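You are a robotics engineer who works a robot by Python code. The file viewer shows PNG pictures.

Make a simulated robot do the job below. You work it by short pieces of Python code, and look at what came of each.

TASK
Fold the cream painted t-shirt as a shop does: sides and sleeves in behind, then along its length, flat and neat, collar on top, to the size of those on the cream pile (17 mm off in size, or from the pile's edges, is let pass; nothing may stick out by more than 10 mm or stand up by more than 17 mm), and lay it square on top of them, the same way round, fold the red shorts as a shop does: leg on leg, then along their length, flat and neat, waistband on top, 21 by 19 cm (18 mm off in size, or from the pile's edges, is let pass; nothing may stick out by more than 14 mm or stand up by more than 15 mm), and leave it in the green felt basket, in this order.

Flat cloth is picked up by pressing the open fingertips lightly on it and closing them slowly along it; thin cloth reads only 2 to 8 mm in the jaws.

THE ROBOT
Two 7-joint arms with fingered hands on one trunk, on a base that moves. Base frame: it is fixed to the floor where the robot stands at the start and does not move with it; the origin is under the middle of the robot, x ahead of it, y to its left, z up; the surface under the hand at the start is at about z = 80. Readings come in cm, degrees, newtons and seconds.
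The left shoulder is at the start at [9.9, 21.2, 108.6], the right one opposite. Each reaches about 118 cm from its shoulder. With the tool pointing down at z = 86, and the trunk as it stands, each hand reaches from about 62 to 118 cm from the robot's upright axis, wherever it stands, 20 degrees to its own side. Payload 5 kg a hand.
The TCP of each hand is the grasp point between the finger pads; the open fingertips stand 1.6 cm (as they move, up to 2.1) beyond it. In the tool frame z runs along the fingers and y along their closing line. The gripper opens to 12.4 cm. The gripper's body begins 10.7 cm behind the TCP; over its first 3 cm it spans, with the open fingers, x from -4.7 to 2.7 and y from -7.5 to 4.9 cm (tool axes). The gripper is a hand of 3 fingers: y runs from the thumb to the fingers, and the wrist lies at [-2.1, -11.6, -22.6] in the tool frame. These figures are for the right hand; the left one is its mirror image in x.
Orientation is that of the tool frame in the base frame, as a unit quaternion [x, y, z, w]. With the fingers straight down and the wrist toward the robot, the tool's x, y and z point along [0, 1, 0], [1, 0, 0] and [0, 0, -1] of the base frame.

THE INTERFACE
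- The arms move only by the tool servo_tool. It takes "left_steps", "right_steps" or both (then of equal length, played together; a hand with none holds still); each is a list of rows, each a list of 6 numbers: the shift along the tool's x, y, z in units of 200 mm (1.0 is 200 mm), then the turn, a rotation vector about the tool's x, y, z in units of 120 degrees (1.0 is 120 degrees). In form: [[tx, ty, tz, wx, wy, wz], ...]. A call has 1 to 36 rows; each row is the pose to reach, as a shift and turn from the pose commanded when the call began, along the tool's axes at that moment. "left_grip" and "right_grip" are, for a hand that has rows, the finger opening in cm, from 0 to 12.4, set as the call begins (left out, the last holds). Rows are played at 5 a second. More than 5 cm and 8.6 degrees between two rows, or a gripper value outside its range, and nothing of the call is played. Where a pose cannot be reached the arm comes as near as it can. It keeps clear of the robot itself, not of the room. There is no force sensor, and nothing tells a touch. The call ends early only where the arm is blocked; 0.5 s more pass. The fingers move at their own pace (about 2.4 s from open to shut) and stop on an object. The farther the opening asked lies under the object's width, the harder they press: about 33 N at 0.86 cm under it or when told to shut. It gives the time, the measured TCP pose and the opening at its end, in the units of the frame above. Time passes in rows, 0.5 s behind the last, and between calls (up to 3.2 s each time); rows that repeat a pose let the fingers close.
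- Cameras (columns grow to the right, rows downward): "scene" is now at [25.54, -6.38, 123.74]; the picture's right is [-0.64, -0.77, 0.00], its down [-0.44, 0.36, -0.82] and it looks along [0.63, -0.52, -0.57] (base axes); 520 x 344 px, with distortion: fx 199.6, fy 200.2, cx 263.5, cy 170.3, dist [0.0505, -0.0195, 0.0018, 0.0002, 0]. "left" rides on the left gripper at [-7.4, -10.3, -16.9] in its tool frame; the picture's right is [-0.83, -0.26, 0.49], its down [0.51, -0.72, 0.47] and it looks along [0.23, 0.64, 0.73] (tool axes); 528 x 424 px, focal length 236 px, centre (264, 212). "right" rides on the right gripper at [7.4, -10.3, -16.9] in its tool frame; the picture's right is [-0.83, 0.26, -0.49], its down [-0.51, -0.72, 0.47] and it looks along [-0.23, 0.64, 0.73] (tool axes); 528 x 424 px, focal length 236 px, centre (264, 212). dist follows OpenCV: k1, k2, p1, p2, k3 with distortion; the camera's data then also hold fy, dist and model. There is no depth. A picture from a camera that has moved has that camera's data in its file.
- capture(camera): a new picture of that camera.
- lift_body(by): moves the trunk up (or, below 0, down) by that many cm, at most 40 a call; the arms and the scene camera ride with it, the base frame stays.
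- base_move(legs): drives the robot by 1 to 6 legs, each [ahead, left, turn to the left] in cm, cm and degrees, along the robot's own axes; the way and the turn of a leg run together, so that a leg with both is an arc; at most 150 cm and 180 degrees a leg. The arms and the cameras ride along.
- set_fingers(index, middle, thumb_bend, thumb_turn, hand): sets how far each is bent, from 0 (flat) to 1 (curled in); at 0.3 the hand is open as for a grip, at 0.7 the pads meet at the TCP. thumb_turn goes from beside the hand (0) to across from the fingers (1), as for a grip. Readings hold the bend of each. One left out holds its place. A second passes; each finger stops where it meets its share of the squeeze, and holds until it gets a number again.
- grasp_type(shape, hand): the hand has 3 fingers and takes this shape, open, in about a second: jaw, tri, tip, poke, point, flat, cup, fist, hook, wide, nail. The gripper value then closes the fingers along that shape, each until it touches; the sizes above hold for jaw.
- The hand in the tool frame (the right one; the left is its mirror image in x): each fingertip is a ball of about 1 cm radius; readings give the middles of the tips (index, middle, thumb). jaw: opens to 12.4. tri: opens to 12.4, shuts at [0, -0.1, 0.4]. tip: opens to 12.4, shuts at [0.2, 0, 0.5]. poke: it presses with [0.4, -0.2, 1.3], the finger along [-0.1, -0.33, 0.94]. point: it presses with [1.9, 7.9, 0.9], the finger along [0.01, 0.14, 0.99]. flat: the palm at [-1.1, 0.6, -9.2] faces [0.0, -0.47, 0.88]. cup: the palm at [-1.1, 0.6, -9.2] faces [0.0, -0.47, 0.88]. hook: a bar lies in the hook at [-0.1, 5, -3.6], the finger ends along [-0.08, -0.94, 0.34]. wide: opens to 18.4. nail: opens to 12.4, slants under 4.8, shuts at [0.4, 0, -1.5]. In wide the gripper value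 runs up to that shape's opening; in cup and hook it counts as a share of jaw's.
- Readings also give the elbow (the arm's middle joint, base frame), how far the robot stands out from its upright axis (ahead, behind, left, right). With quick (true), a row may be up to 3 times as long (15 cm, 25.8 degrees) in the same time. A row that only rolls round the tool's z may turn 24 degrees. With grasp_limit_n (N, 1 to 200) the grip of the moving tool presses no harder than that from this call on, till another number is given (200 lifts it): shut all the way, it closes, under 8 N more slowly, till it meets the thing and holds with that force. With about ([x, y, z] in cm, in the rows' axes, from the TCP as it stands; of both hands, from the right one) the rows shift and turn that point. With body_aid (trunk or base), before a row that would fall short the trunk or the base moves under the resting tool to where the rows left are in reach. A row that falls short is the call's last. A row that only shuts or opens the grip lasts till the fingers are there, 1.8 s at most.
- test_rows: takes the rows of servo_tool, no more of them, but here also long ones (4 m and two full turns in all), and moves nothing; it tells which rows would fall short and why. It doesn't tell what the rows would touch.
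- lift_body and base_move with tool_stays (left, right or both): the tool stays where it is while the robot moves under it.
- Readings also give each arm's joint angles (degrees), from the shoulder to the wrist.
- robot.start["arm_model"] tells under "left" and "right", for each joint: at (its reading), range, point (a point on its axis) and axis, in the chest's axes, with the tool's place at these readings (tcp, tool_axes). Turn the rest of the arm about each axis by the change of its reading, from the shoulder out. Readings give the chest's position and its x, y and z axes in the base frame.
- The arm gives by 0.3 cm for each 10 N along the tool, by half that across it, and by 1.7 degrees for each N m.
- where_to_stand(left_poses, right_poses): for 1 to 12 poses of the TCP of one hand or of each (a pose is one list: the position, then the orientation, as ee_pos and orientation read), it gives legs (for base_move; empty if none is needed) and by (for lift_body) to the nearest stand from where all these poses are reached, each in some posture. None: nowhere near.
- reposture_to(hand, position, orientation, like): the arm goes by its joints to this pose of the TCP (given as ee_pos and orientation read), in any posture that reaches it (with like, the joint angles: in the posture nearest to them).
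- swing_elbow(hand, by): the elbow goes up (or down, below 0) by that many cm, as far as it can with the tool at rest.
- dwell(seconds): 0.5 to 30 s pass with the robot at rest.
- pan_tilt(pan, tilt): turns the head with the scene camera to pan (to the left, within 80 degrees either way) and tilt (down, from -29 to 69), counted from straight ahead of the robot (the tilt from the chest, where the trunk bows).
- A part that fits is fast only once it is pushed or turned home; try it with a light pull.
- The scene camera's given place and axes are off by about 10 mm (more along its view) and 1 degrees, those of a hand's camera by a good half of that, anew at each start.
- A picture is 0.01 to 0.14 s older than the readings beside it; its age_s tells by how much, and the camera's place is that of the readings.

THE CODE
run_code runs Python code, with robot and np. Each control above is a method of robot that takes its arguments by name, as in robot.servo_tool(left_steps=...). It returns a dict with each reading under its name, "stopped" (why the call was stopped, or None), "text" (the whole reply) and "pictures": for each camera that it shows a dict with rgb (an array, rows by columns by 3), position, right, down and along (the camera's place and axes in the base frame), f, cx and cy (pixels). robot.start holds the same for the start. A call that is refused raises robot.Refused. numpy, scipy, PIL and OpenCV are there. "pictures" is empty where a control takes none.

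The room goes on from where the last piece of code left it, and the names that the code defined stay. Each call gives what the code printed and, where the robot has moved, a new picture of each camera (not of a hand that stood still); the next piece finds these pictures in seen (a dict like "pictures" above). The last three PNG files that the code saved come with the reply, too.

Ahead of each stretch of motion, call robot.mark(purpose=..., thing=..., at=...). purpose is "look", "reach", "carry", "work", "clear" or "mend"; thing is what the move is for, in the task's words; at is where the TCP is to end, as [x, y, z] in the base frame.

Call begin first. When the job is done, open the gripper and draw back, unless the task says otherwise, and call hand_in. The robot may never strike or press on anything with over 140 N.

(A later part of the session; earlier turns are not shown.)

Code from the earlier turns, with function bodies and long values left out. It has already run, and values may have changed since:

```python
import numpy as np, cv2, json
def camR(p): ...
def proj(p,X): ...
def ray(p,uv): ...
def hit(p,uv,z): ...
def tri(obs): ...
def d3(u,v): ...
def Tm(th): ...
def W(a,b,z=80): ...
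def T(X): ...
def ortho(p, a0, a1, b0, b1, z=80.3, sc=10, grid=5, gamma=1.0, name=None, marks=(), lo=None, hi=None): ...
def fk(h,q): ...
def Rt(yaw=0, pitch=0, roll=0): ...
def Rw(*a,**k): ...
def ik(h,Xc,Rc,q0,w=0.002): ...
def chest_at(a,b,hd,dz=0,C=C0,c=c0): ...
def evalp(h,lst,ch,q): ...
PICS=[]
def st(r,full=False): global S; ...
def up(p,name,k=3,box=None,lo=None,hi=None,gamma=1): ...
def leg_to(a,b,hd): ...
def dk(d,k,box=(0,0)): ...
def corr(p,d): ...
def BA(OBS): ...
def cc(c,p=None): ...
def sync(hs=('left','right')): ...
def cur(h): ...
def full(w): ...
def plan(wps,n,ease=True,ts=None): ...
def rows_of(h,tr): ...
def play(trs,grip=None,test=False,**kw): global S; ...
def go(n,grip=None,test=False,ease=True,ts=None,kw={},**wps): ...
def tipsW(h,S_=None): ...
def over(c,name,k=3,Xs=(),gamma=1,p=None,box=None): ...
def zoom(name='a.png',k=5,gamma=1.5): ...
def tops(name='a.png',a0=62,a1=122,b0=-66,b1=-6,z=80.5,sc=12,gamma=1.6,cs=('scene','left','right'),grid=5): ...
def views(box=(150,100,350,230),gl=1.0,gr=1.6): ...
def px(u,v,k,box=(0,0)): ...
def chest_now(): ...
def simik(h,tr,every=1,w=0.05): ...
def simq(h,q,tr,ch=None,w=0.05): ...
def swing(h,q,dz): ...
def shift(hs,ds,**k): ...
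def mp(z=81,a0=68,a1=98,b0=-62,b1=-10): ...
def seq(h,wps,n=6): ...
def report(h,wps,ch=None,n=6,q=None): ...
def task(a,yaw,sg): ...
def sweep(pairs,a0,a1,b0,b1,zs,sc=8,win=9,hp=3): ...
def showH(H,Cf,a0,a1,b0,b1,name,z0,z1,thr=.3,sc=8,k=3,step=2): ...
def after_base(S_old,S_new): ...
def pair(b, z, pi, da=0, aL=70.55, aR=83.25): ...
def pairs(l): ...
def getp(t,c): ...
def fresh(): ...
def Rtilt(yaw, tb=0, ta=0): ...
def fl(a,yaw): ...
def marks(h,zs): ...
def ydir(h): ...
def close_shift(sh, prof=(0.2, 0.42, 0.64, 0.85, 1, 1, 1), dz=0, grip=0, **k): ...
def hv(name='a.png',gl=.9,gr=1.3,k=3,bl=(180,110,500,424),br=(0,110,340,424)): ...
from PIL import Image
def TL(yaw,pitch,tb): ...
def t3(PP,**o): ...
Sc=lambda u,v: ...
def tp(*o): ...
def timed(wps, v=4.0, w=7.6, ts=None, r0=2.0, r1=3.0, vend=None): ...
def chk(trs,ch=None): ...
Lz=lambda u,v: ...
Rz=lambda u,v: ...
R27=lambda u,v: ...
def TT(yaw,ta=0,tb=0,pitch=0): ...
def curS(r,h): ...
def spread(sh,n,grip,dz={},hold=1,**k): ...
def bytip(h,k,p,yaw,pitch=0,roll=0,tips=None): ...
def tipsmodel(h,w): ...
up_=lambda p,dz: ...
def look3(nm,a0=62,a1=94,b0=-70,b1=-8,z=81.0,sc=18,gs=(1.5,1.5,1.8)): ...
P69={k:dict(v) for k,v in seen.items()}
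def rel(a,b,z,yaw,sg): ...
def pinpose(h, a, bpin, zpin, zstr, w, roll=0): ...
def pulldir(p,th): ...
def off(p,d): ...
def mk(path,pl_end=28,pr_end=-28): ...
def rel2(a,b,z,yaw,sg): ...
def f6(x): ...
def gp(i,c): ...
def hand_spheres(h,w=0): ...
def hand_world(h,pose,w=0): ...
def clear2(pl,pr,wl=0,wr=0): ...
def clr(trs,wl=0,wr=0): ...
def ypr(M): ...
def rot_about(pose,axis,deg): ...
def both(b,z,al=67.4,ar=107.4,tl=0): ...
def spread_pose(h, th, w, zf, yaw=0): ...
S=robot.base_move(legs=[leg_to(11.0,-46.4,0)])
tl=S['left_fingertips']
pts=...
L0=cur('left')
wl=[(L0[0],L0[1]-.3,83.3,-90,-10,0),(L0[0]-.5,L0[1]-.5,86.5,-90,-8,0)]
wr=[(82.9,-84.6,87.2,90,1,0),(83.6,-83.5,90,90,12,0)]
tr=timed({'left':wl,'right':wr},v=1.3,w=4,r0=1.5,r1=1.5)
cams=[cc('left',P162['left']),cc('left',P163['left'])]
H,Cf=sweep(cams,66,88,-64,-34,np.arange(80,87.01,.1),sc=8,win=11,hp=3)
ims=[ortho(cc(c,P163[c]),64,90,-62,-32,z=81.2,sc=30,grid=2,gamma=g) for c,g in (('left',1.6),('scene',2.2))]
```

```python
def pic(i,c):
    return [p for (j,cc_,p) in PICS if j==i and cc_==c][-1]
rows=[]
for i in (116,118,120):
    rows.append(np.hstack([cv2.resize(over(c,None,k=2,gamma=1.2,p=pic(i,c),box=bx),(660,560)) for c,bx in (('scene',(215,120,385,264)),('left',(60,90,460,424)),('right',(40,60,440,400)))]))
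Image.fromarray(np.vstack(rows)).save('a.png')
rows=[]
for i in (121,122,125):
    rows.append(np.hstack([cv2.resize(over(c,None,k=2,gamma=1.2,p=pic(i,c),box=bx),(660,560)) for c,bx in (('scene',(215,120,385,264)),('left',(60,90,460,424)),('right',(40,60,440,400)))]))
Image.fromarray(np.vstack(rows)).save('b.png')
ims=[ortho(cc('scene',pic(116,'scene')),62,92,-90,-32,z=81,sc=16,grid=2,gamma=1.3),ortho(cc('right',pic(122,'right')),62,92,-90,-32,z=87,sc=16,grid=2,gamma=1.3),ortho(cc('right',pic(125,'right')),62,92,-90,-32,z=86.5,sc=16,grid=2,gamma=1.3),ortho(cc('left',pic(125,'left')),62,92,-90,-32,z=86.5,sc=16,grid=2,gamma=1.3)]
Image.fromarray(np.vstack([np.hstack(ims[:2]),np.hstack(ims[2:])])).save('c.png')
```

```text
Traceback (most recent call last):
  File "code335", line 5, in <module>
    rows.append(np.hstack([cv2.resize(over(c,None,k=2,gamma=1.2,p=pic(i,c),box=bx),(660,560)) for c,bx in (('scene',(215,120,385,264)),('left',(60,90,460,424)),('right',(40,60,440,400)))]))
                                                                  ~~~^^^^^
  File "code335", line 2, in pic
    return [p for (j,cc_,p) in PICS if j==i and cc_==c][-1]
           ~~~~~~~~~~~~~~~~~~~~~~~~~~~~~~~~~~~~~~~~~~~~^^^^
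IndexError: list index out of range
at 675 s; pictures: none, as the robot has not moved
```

```python
print([(j,c[0]) for j,c,p in PICS if 112<=j<=126])
for k in sorted([k for k in globals() if k[0]=='P' and k[1:].isdigit()],key=lambda s:int(s[1:])):
    P=globals()[k]
    try:
        pos=T(P['right']['position']); pl=T(P['left']['position']); ps=T(P['scene']['position'])
        if ps[1]<-40 and int(k[1:])<145: print(k,pl.round(0),pos.round(0))
    except Exception as e: pass
```

```text
[]
P7 [ 67. -36. 125.] [ 80. -57. 125.]
P8 [ 63. -46.  92.] [ 76. -60. 106.]
P9 [ 67. -46. 117.] [ 81. -65. 120.]
P62 [ 62. -61. 106.] [ 74. -82. 106.]
P63 [ 63. -54. 101.] [ 76. -73. 111.]
P64 [ 63. -60. 100.] [ 76. -81. 105.]
P65 [ 63. -68. 103.] [ 76. -89. 103.]
P66 [ 64. -65. 103.] [ 76. -87. 103.]
P67 [ 63. -35. 104.] [ 76. -56. 103.]
P68 [ 63. -35.  98.] [ 76. -56.  99.]
P69 [ 63. -56. 116.] [ 76. -76. 111.]
P70 [ 63. -76. 109.] [ 76. -94.  98.]
P71 [ 63. -76. 109.] [ 76. -94.  98.]
P72 [ 64. -75. 108.] [ 76. -93.  97.]
P73 [ 63. -71. 113.] [ 76. -92. 111.]
P74 [ 63. -60. 104.] [ 76. -81. 104.]
P75 [ 63. -60. 104.] [ 75. -80. 103.]
P76 [ 63. -59. 113.] [ 75. -80. 113.]
P77 [ 65. -67. 105.] [ 76. -88. 102.]
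P78 [ 65. -59. 104.] [ 77. -80. 104.]
P79 [ 65. -61. 104.] [ 77. -83. 103.]
P80 [ 65. -63. 114.] [ 77. -84. 113.]
P81 [ 65. -55. 113.] [ 77. -84. 113.]
P82 [ 63. -56. 106.] [ 74. -78. 103.]
P83 [ 60. -57. 109.] [ 74. -77. 104.]
P84 [ 57. -56. 108.] [ 74. -77. 104.]
P85 [ 55. -58. 111.] [ 74. -77. 104.]
P86 [ 58. -58. 109.] [ 74. -77. 103.]
P87 [ 64. -55. 101.] [ 74. -78. 103.]
P88 [ 63. -68. 116.] [ 76. -88. 112.]
P89 [ 63. -76. 108.] [ 76. -92.  97.]
P90 [ 63. -73. 108.] [ 75. -89.  97.]
P91 [ 63. -74. 107.] [ 75. -90.  96.]
P92 [ 63. -75. 111.] [ 75. -91. 100.]
P93 [ 63. -75. 111.] [ 75. -90. 102.]
P94 [ 63. -68. 112.] [ 76. -85. 108.]
P95 [ 62. -21.  94.] [ 76. -39. 103.]
P96 [ 60. -29. 112.] [ 79. -52. 111.]
P97 [ 61. -35. 112.] [ 77. -45. 108.]
P98 [ 55. -52.  99.] [ 80. -45. 101.]
P99 [ 51. -50. 102.] [ 80. -45. 104.]
P100 [ 51. -50. 102.] [ 80. -45. 104.]
P101 [ 51. -50. 102.] [ 78. -46.  99.]
P102 [ 51. -50. 102.] [ 77. -46. 102.]
P103 [ 47. -45. 105.] [ 87. -47. 104.]
P104 [ 41. -46.  96.] [ 60. -59.  96.]
at 675 s; pictures: none, as the robot has not moved
```

```python
def trip(P): return np.hstack([cv2.resize(over(c,None,k=2,gamma=1.2,p=P[c],box=bx),(660,560)) for c,bx in (('scene',(215,120,385,264)),('left',(60,90,460,424)),('right',(40,60,440,400)))])
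Image.fromarray(np.vstack([trip(P) for P in (P67,P69,P70)])).save('a.png')
Image.fromarray(np.vstack([trip(P) for P in (P72,P73,P76)])).save('b.png')
ims=[ortho(cc('left',P67['left']),62,92,-90,-32,z=81,sc=16,grid=2,gamma=1.3),ortho(cc('right',P73['right']),62,92,-90,-32,z=86.5,sc=16,grid=2,gamma=1.3),ortho(cc('right',P76['right']),62,92,-90,-32,z=86.5,sc=16,grid=2,gamma=1.3),ortho(cc('left',P76['left']),62,92,-90,-32,z=86.5,sc=16,grid=2,gamma=1.3)]
Image.fromarray(np.vstack([np.hstack(ims[:2]),np.hstack(ims[2:])])).save('c.png')
```

```text
at 675 s; pictures: a.png, b.png, c.png
```

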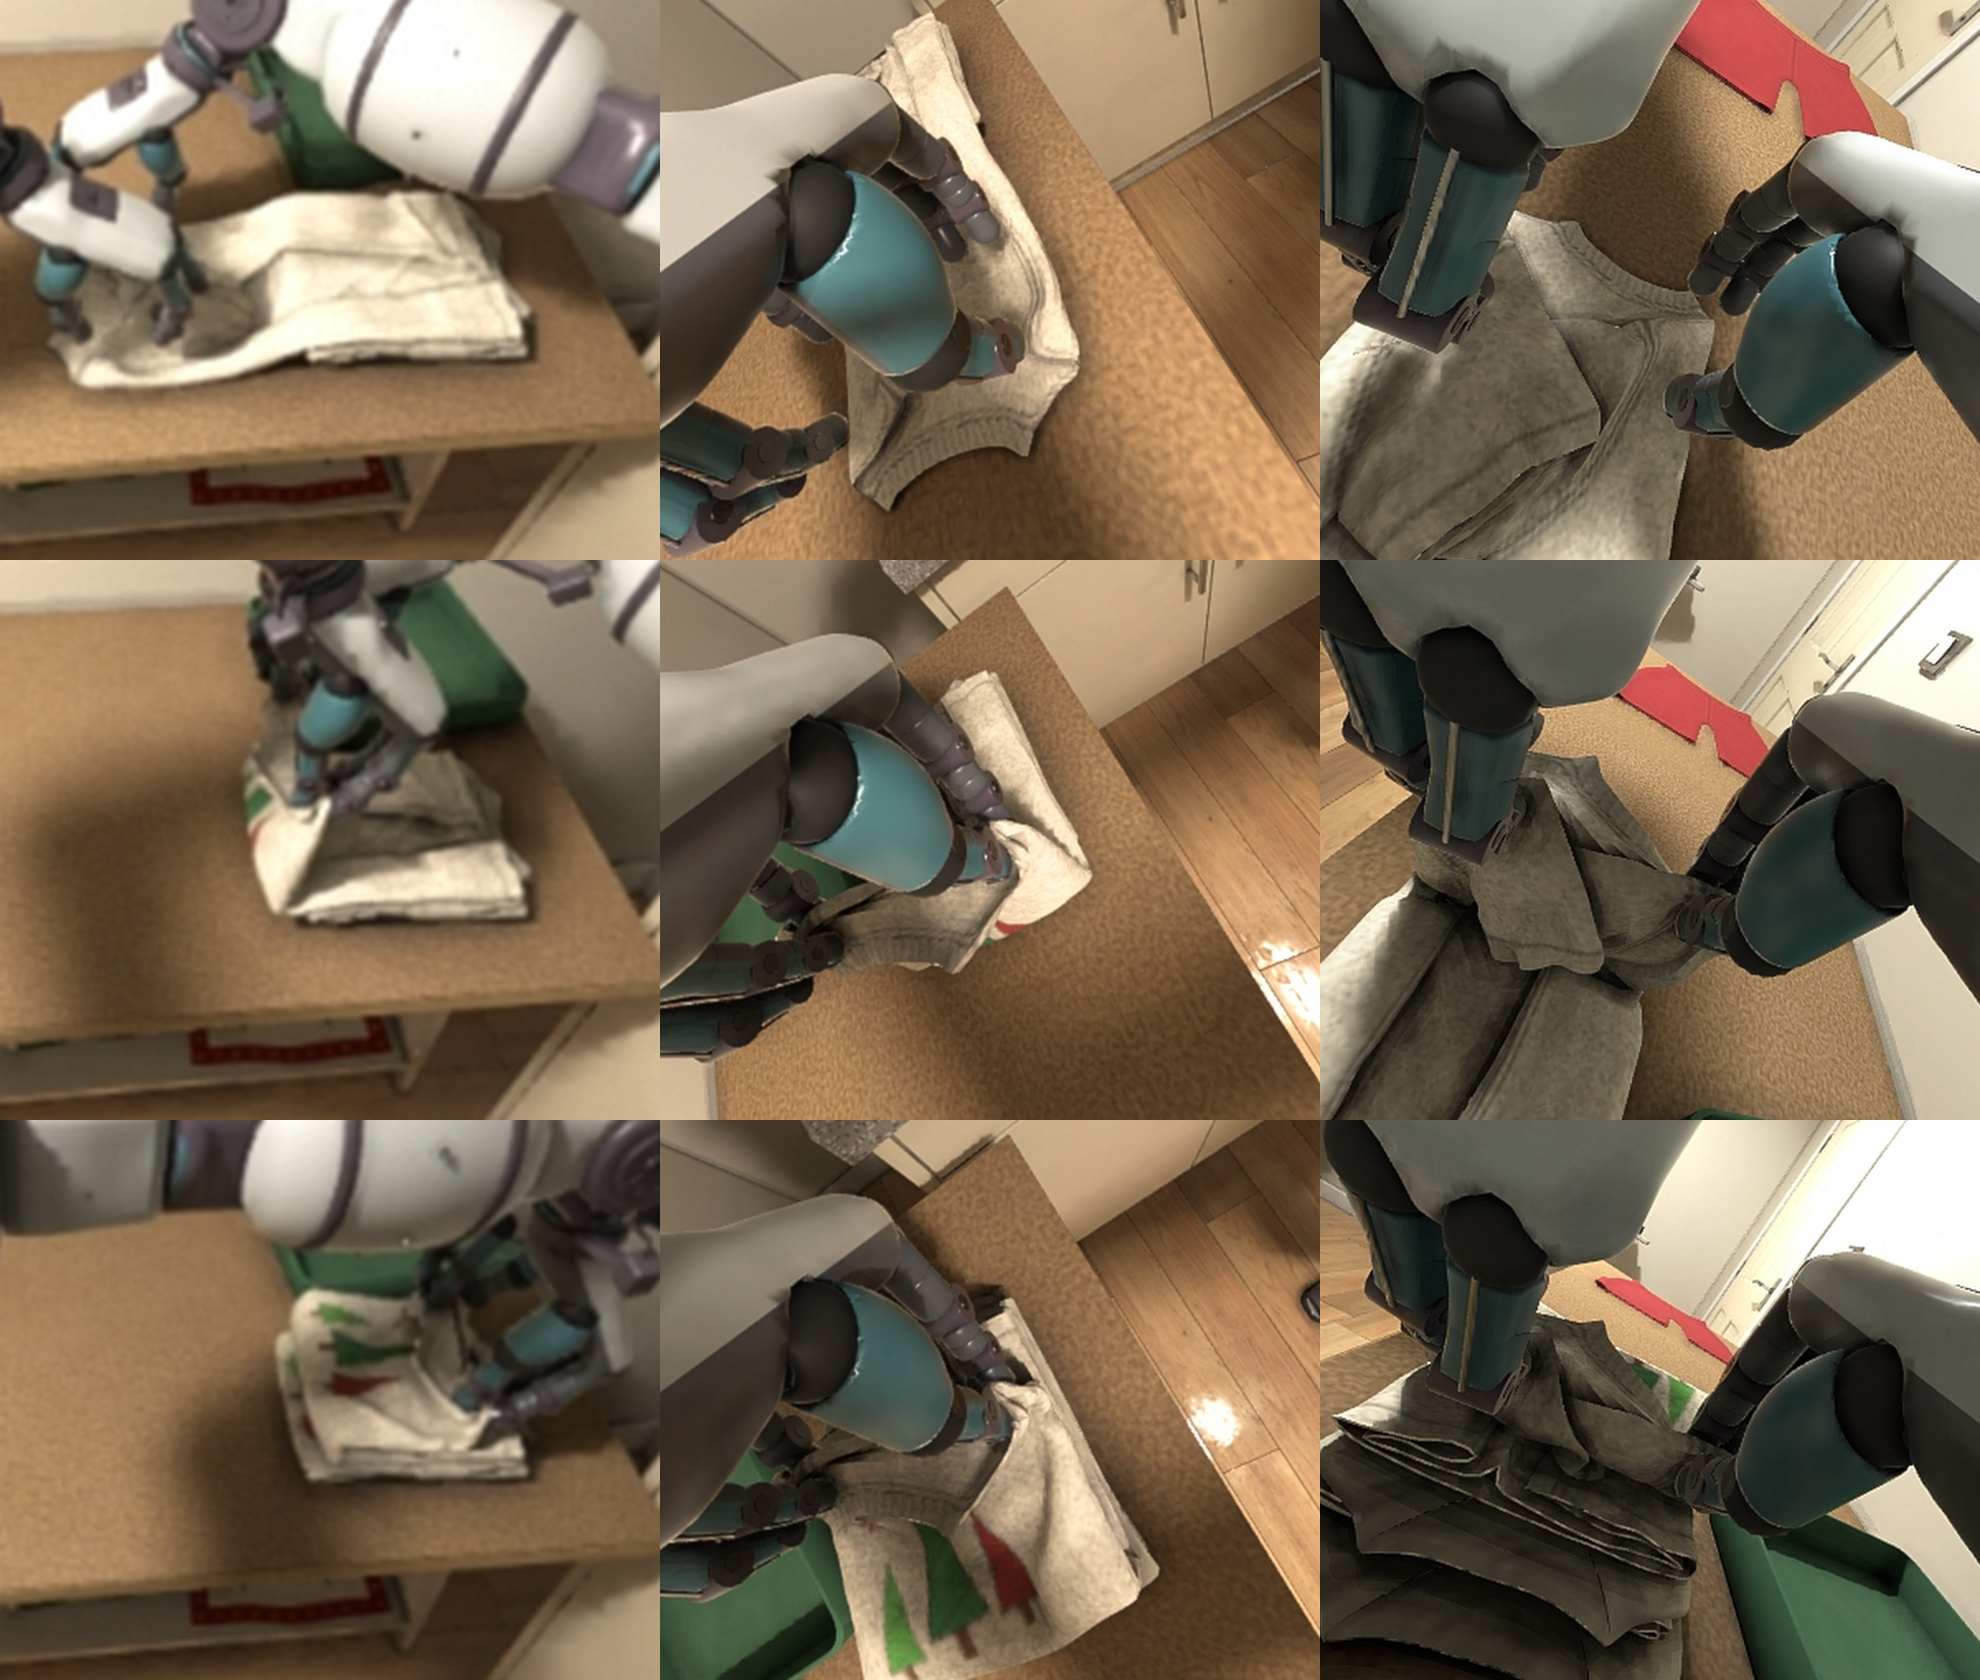

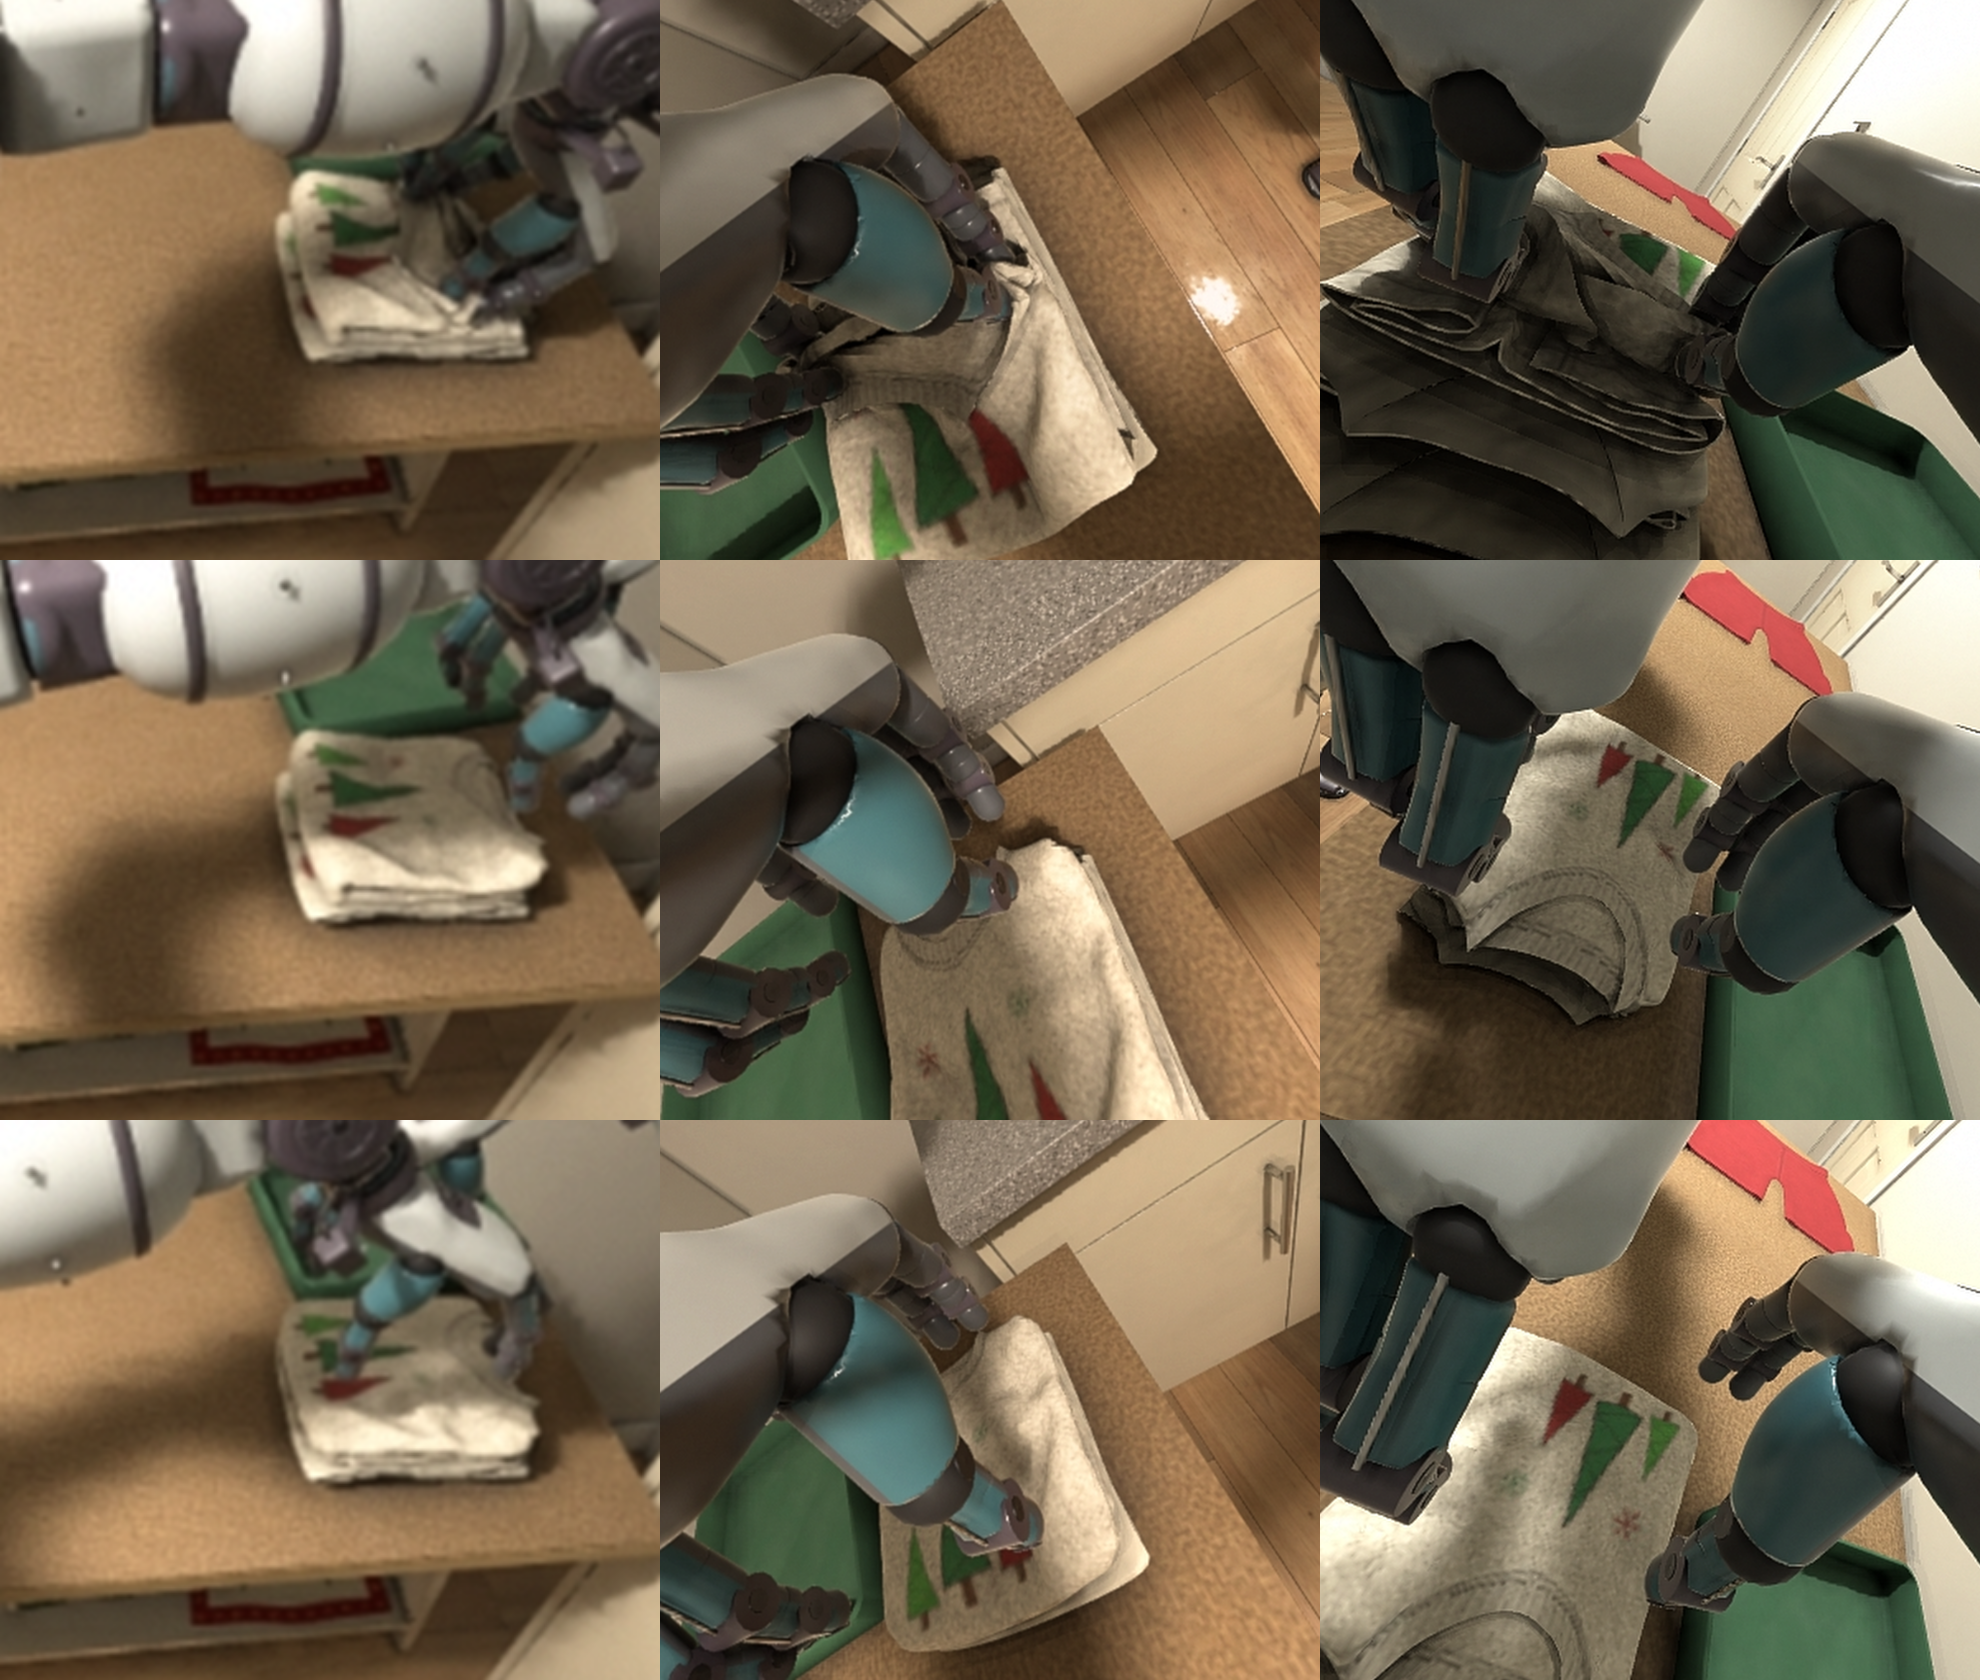

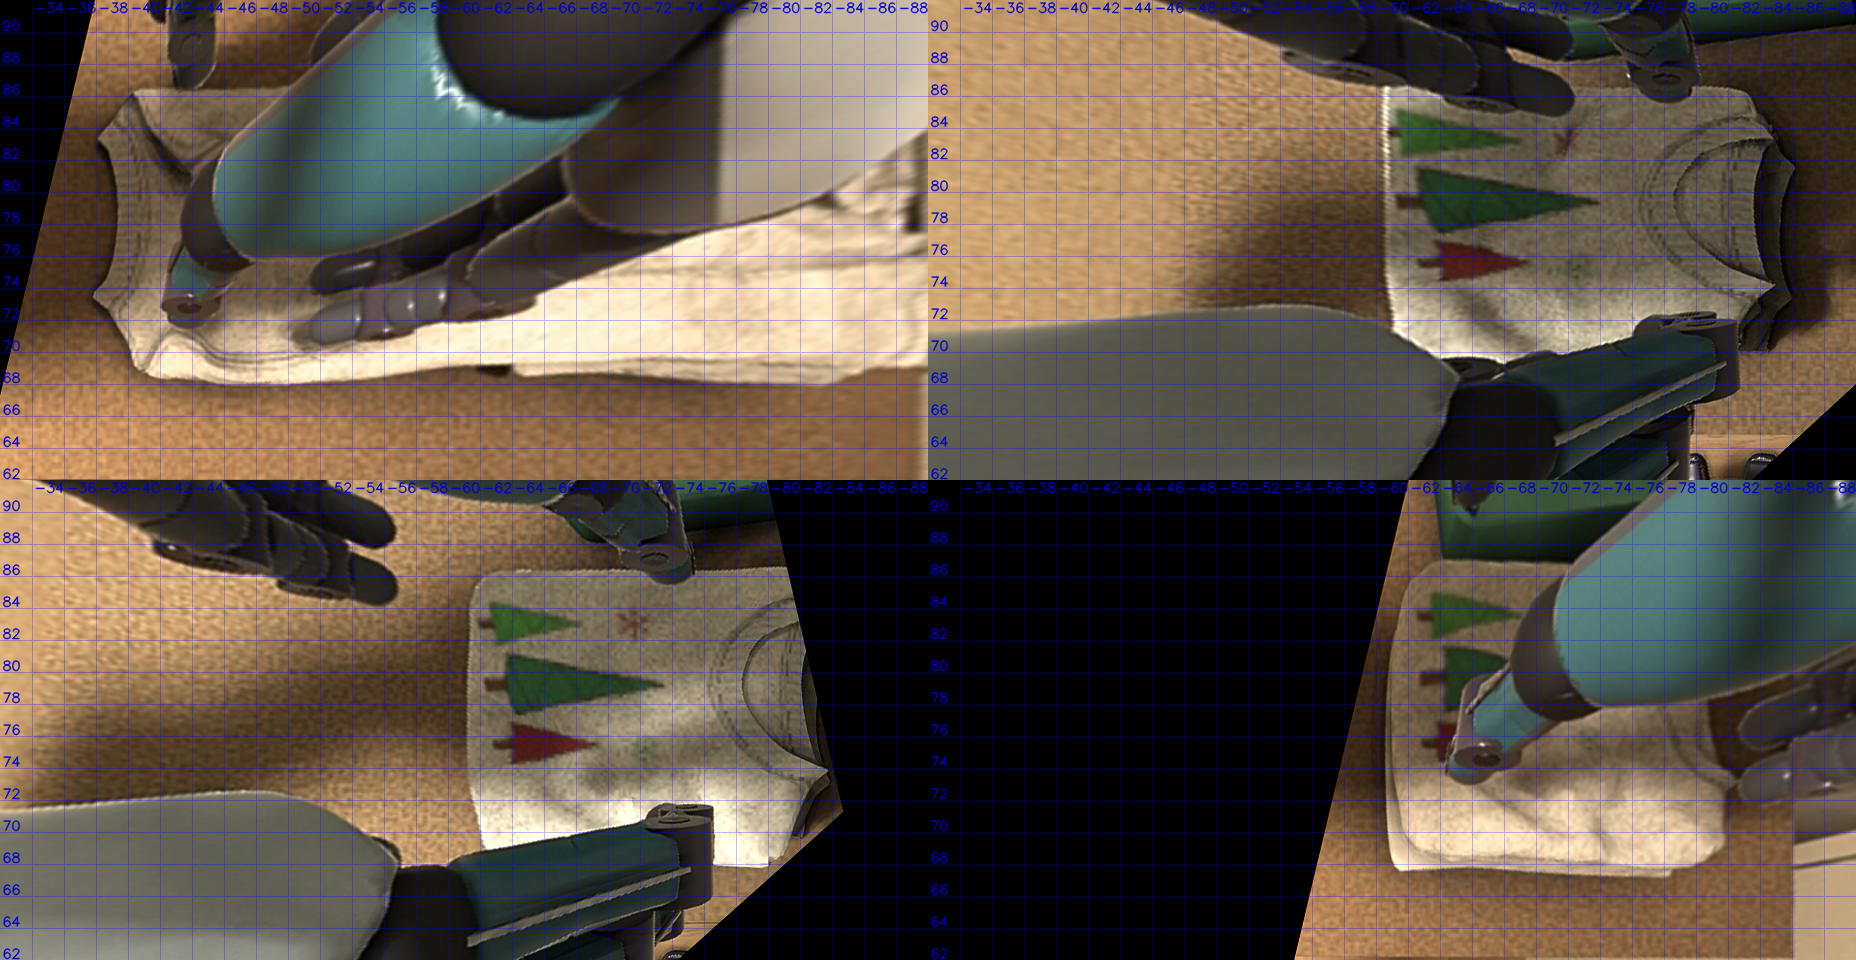

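```python
ims=[ortho(cc('scene',P['scene']),62,90,-88,-32,z=81.0,sc=28,grid=2,gamma=1.8) for P in (P67,P163)]
Image.fromarray(np.vstack(ims)).save('a.png')
ims=[ortho(cc('right',P['right']),66,90,-88,-58,z=85.3,sc=28,grid=2,gamma=.9) for P in (P66,P163)]
ims2=[ortho(cc('right',P['right']),66,90,-88,-58,z=z,sc=28,grid=2,gamma=.9) for P,z in ((P73,86.0),(P153,84.2))]
Image.fromarray(np.vstack([np.hstack(ims),np.hstack(ims2)])).save('b.png')
```

```text
at 675 s; pictures: a.png, b.png
```

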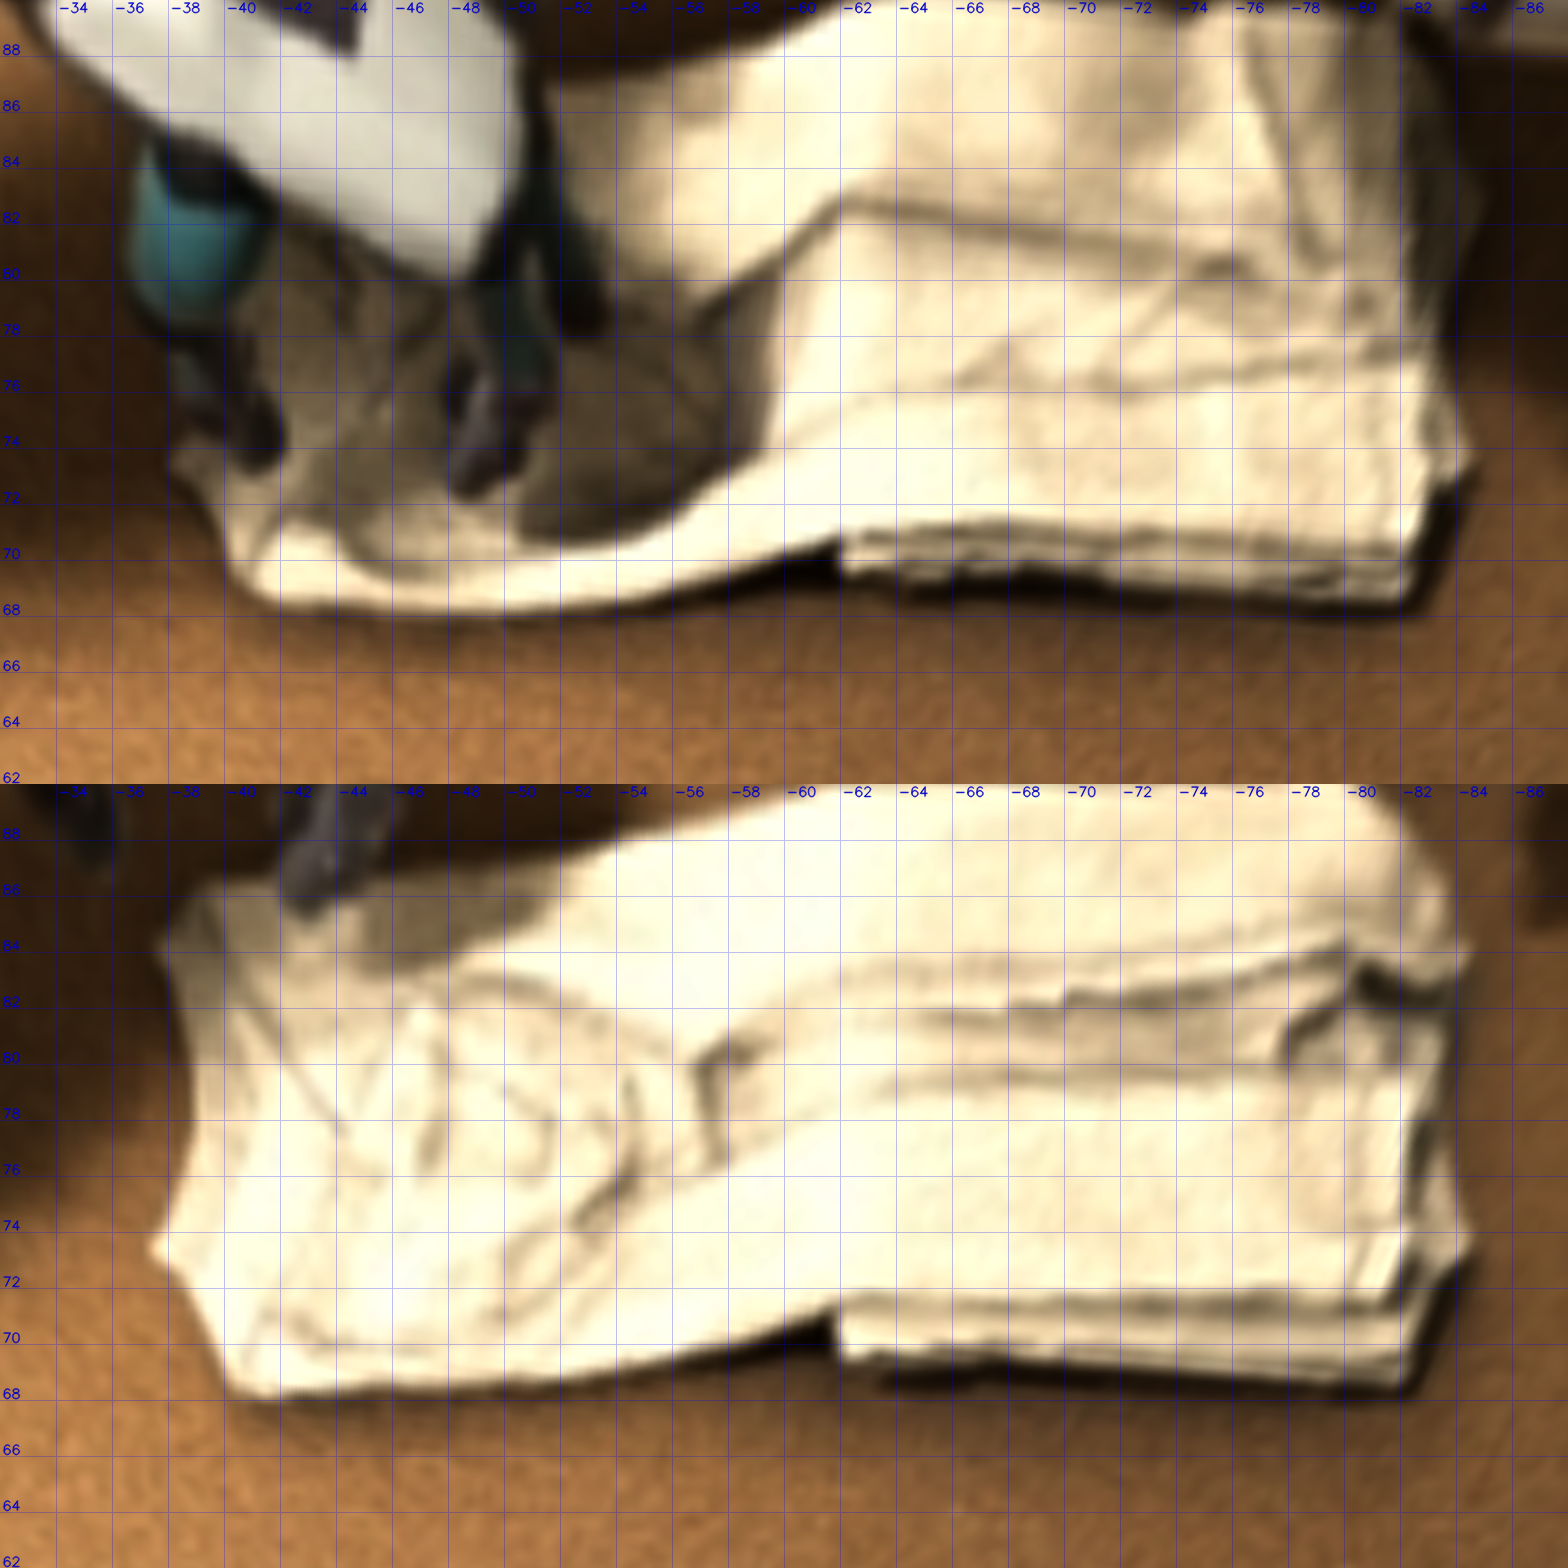

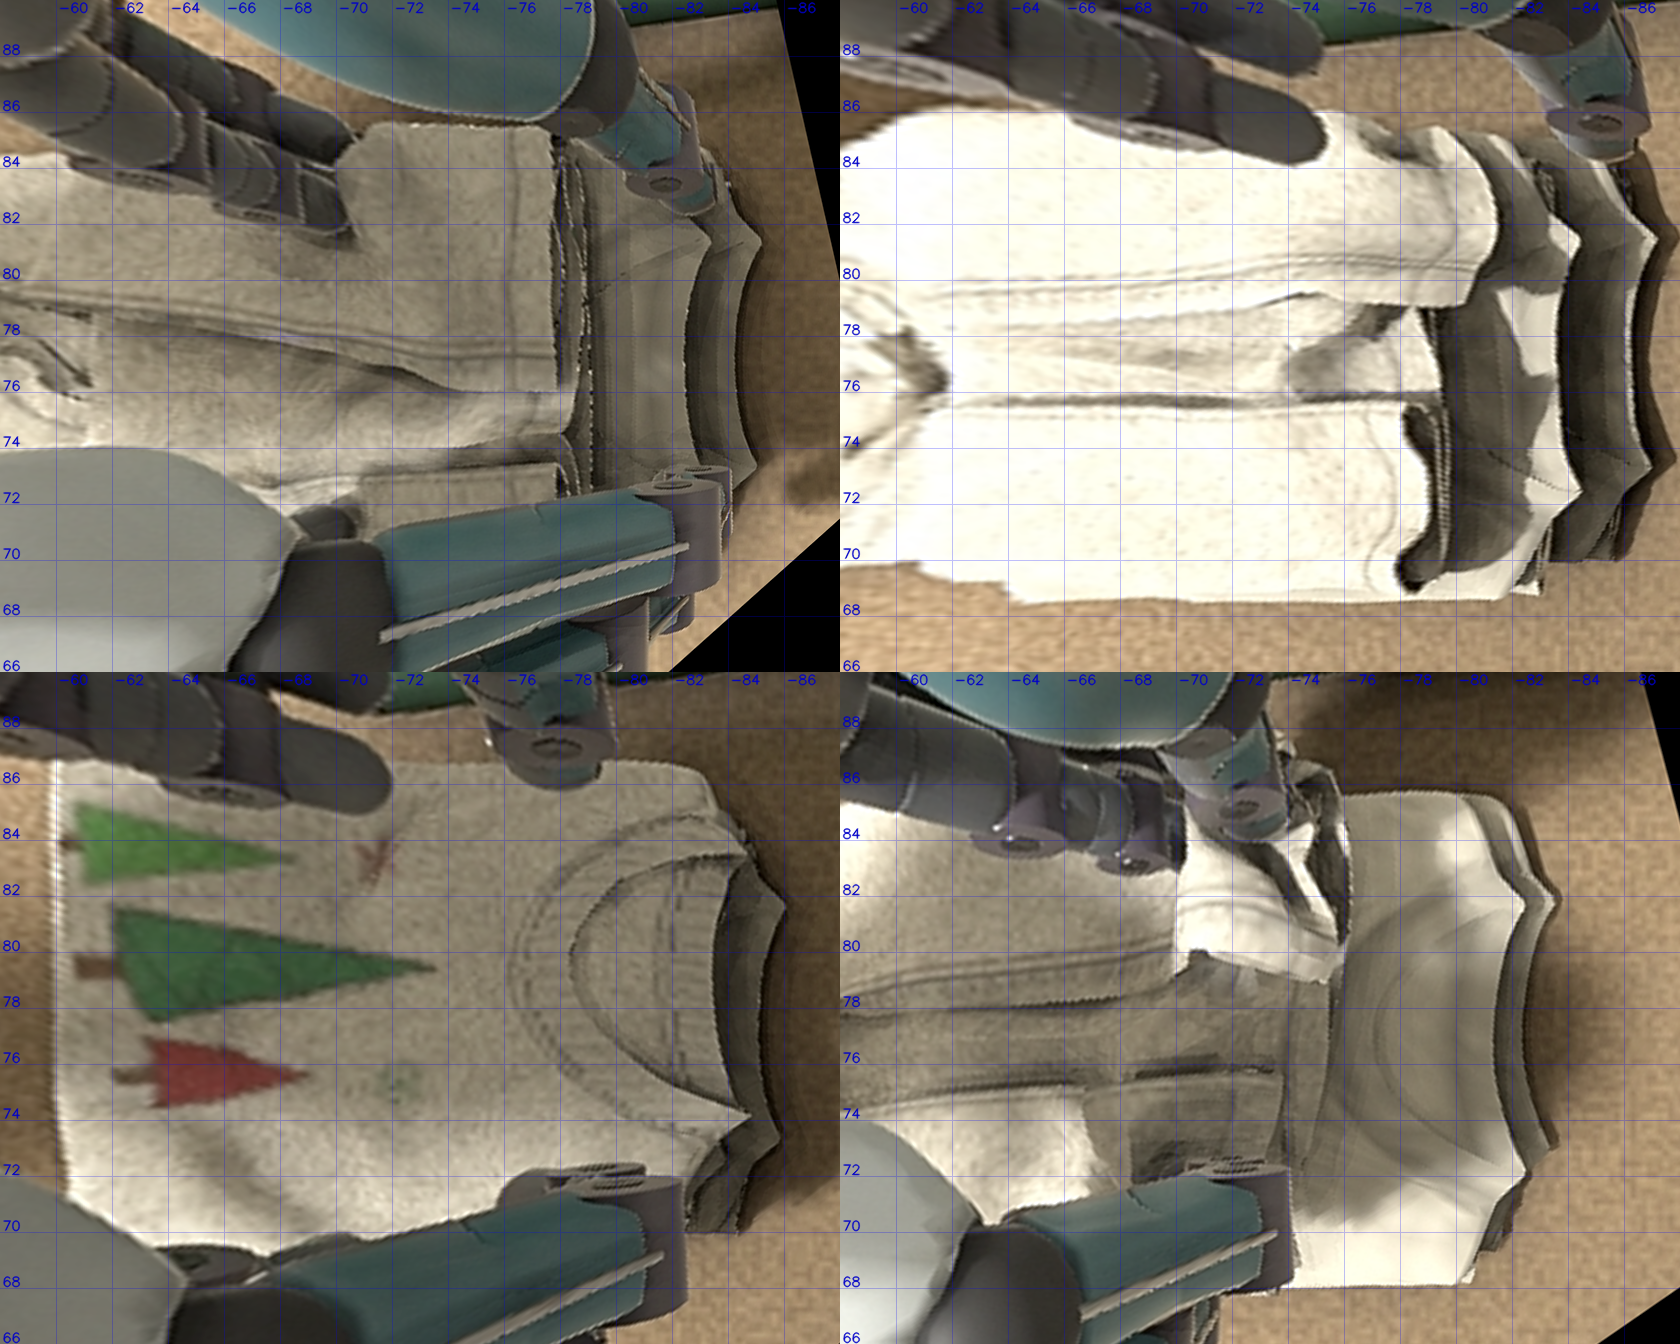

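```python
robot.mark(purpose="reach",thing="cream painted t-shirt",at=[float(x) for x in W(70.5,-43.8,81.55)])
wl=[(78,-41.0,88.0,-90,-5,0),(72.5,-42.8,88.0,-90,-1,0),(70.6,-43.7,87.0,-90,0,0),(70.5,-43.8,85.8,-90,0,0)]
wr=[(83.8,-76,92,90,9,0),(83.6,-60,91.8,90,4,0),(83.2,-46.5,88.6,90,0,0),(83.1,-43.0,85.8,90,0,0)]
tr=timed({'left':wl,'right':wr},v=3.8,vend=1.0)
chk(tr); clr(tr,4.7,4.7); r=play(tr,test=True)
r=play(tr,grip=4.7)
fresh(); P164={k:dict(v) for k,v in seen.items()}
ims=[ortho(cc(c,P164[c]),64,90,-62,-32,z=81.2,sc=30,grid=2,gamma=g) for c,g in (('left',1.2),('right',1.2))]
Image.fromarray(np.hstack(ims)).save('a.png')
for h in ('left','right'): print(h,np.round([T(x) for x in tipsW(h)],1).tolist())
```

```text
left 16 rows; maxstep 2.0 |q6|min 63.0 err 0.0 marg 34.0 end [ 74.  42. -66. 109.  82. -63. -34.] elb [ 48.   4. 106.]
right 16 rows; maxstep 5.0 |q6|min 63.0 err 0.1 marg 37.0 end [ 84.  29. -72.  87.  89. -63. -43.] elb [ 56. -88. 109.]
hand clearance 4.4
every row is in reach
left fingertips at the last pose, as now bent (base frame): [[45.2, -71.0, 85.2], [47.3, -72.0, 85.2], [48.6, -65.2, 85.4]]
right fingertips at the last pose, as now bent (base frame): [[59.7, -68.9, 85.4], [61.9, -69.8, 85.5], [57.5, -76.1, 85.5]]
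t 678.7 stopped None wall 5s ["left joints allow a turn about the tool's z of", "right joints allow a turn about the tool's z of"]
  left [ 70.62 -43.82  85.7 ] err [ 0.12 -0.02 -0.1 ] rot [-0.2  0.  -0.1] w 4.7 tipz [85.26 85.22 85.34] tips [[-0.77, 3.24, 0.45], [1.5, 3.37, 0.49], [0.04, -3.44, 0.35]] elb [ 48.   4. 106.] q [ 74.  42. -66. 109.  82. -63. -34.]
  right [ 83.1  -43.06  85.8 ] err [ 0.   -0.06  0.  ] rot [0. 0. 0.] w 4.72 tipz [85.29 85.27 85.51] tips [[0.81, 3.31, 0.51], [-1.5, 3.29, 0.53], [-0.05, -3.42, 0.29]] elb [ 56. -88. 109.] q [ 84.  30. -72.  87.  90. -62. -43.]
left [[69.9, -47.1, 85.3], [72.1, -47.2, 85.2], [70.7, -40.4, 85.3]]
right [[82.3, -39.8, 85.3], [84.6, -39.8, 85.3], [83.2, -46.5, 85.5]]
at 679 s; pictures: scene, right, left, a.png
```

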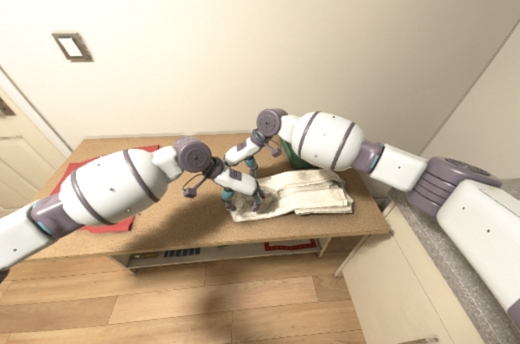

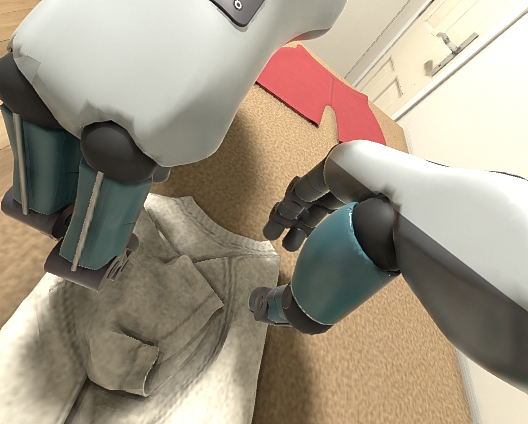

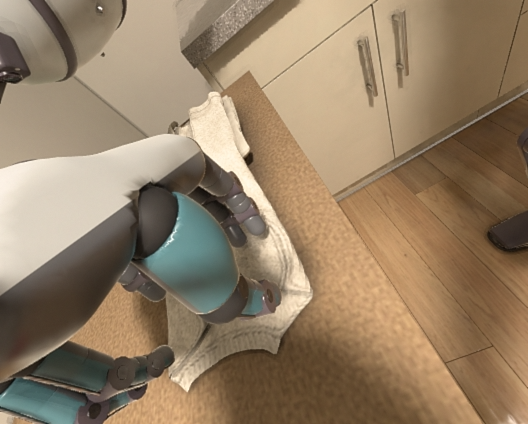

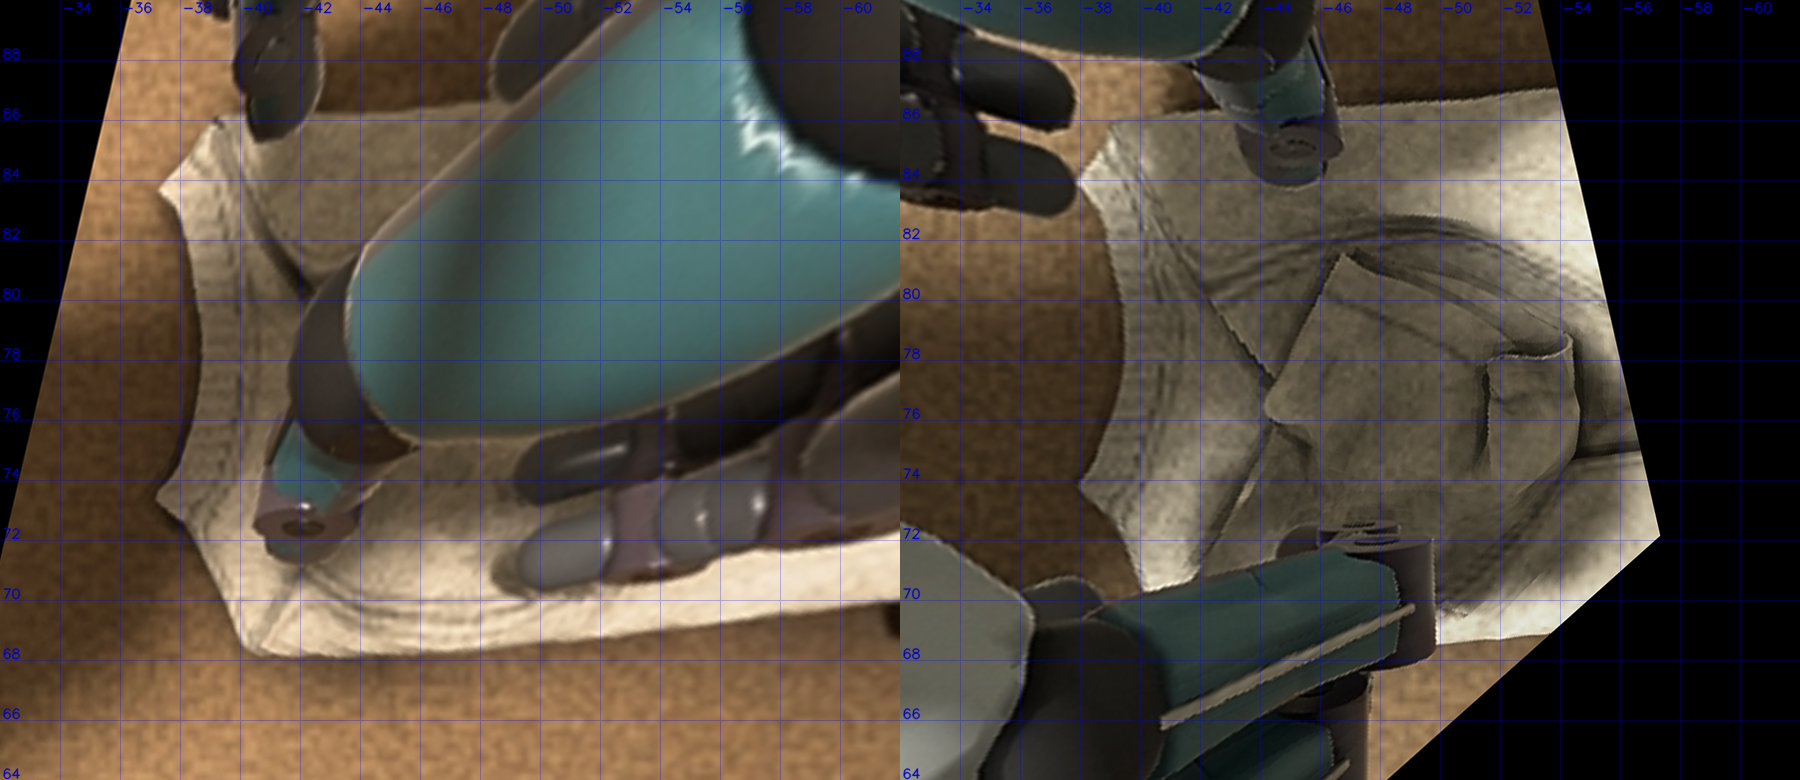

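```python
tr=timed({'left':[(70.5,-44.1,83.5,-90,2,0),(70.5,-44.1,81.5,-90,2,0)],'right':[(83.0,-43.35,83.5,90,0,0),(83.0,-43.35,81.45,90,-.5,0)]},v=1.2,vend=.35)
r=play(tr)
for h in ('left','right'): print(h,np.round([T(x) for x in tipsW(h)],1).tolist())
fresh(); P165={k:dict(v) for k,v in seen.items()}
over('left','b.png',k=5,gamma=1.1,p=P165['left'],box=(100,150,380,424))
over('right','c.png',k=5,gamma=1.0,p=P165['right'],box=(60,130,360,400))
```

```text
t 680.5 stopped None wall 14s ["left joints allow a turn about the tool's z of", "right joints allow a turn about the tool's z of"]
  left [ 70.59 -44.3   81.8 ] err [ 0.09 -0.2   0.3 ] rot [-0.2  0.1 -0.1] w 4.8 tipz [81.47 81.51 81.32] tips [[-0.77, 3.24, 0.45], [1.56, 3.35, 0.42], [0.04, -3.44, 0.35]] elb [ 47.   4. 104.] q [ 71.  41. -67. 106.  82. -59. -38.]
  right [ 83.06 -43.41  81.92] err [ 0.06 -0.06  0.47] rot [-0.1 -0.1 -0.1] w 4.56 tipz [81.38 81.5  81.54] tips [[0.81, 3.31, 0.51], [-1.51, 3.36, 0.4], [0.01, -3.42, 0.41]] elb [ 56. -88. 107.] q [ 82.  29. -74.  85.  89. -60. -45.]
left [[69.8, -47.6, 81.5], [72.2, -47.7, 81.5], [70.6, -40.9, 81.3]]
right [[82.2, -40.1, 81.4], [84.6, -40.1, 81.5], [83.1, -46.8, 81.5]]
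at 681 s; pictures: scene, right, left, b.png, c.png
```

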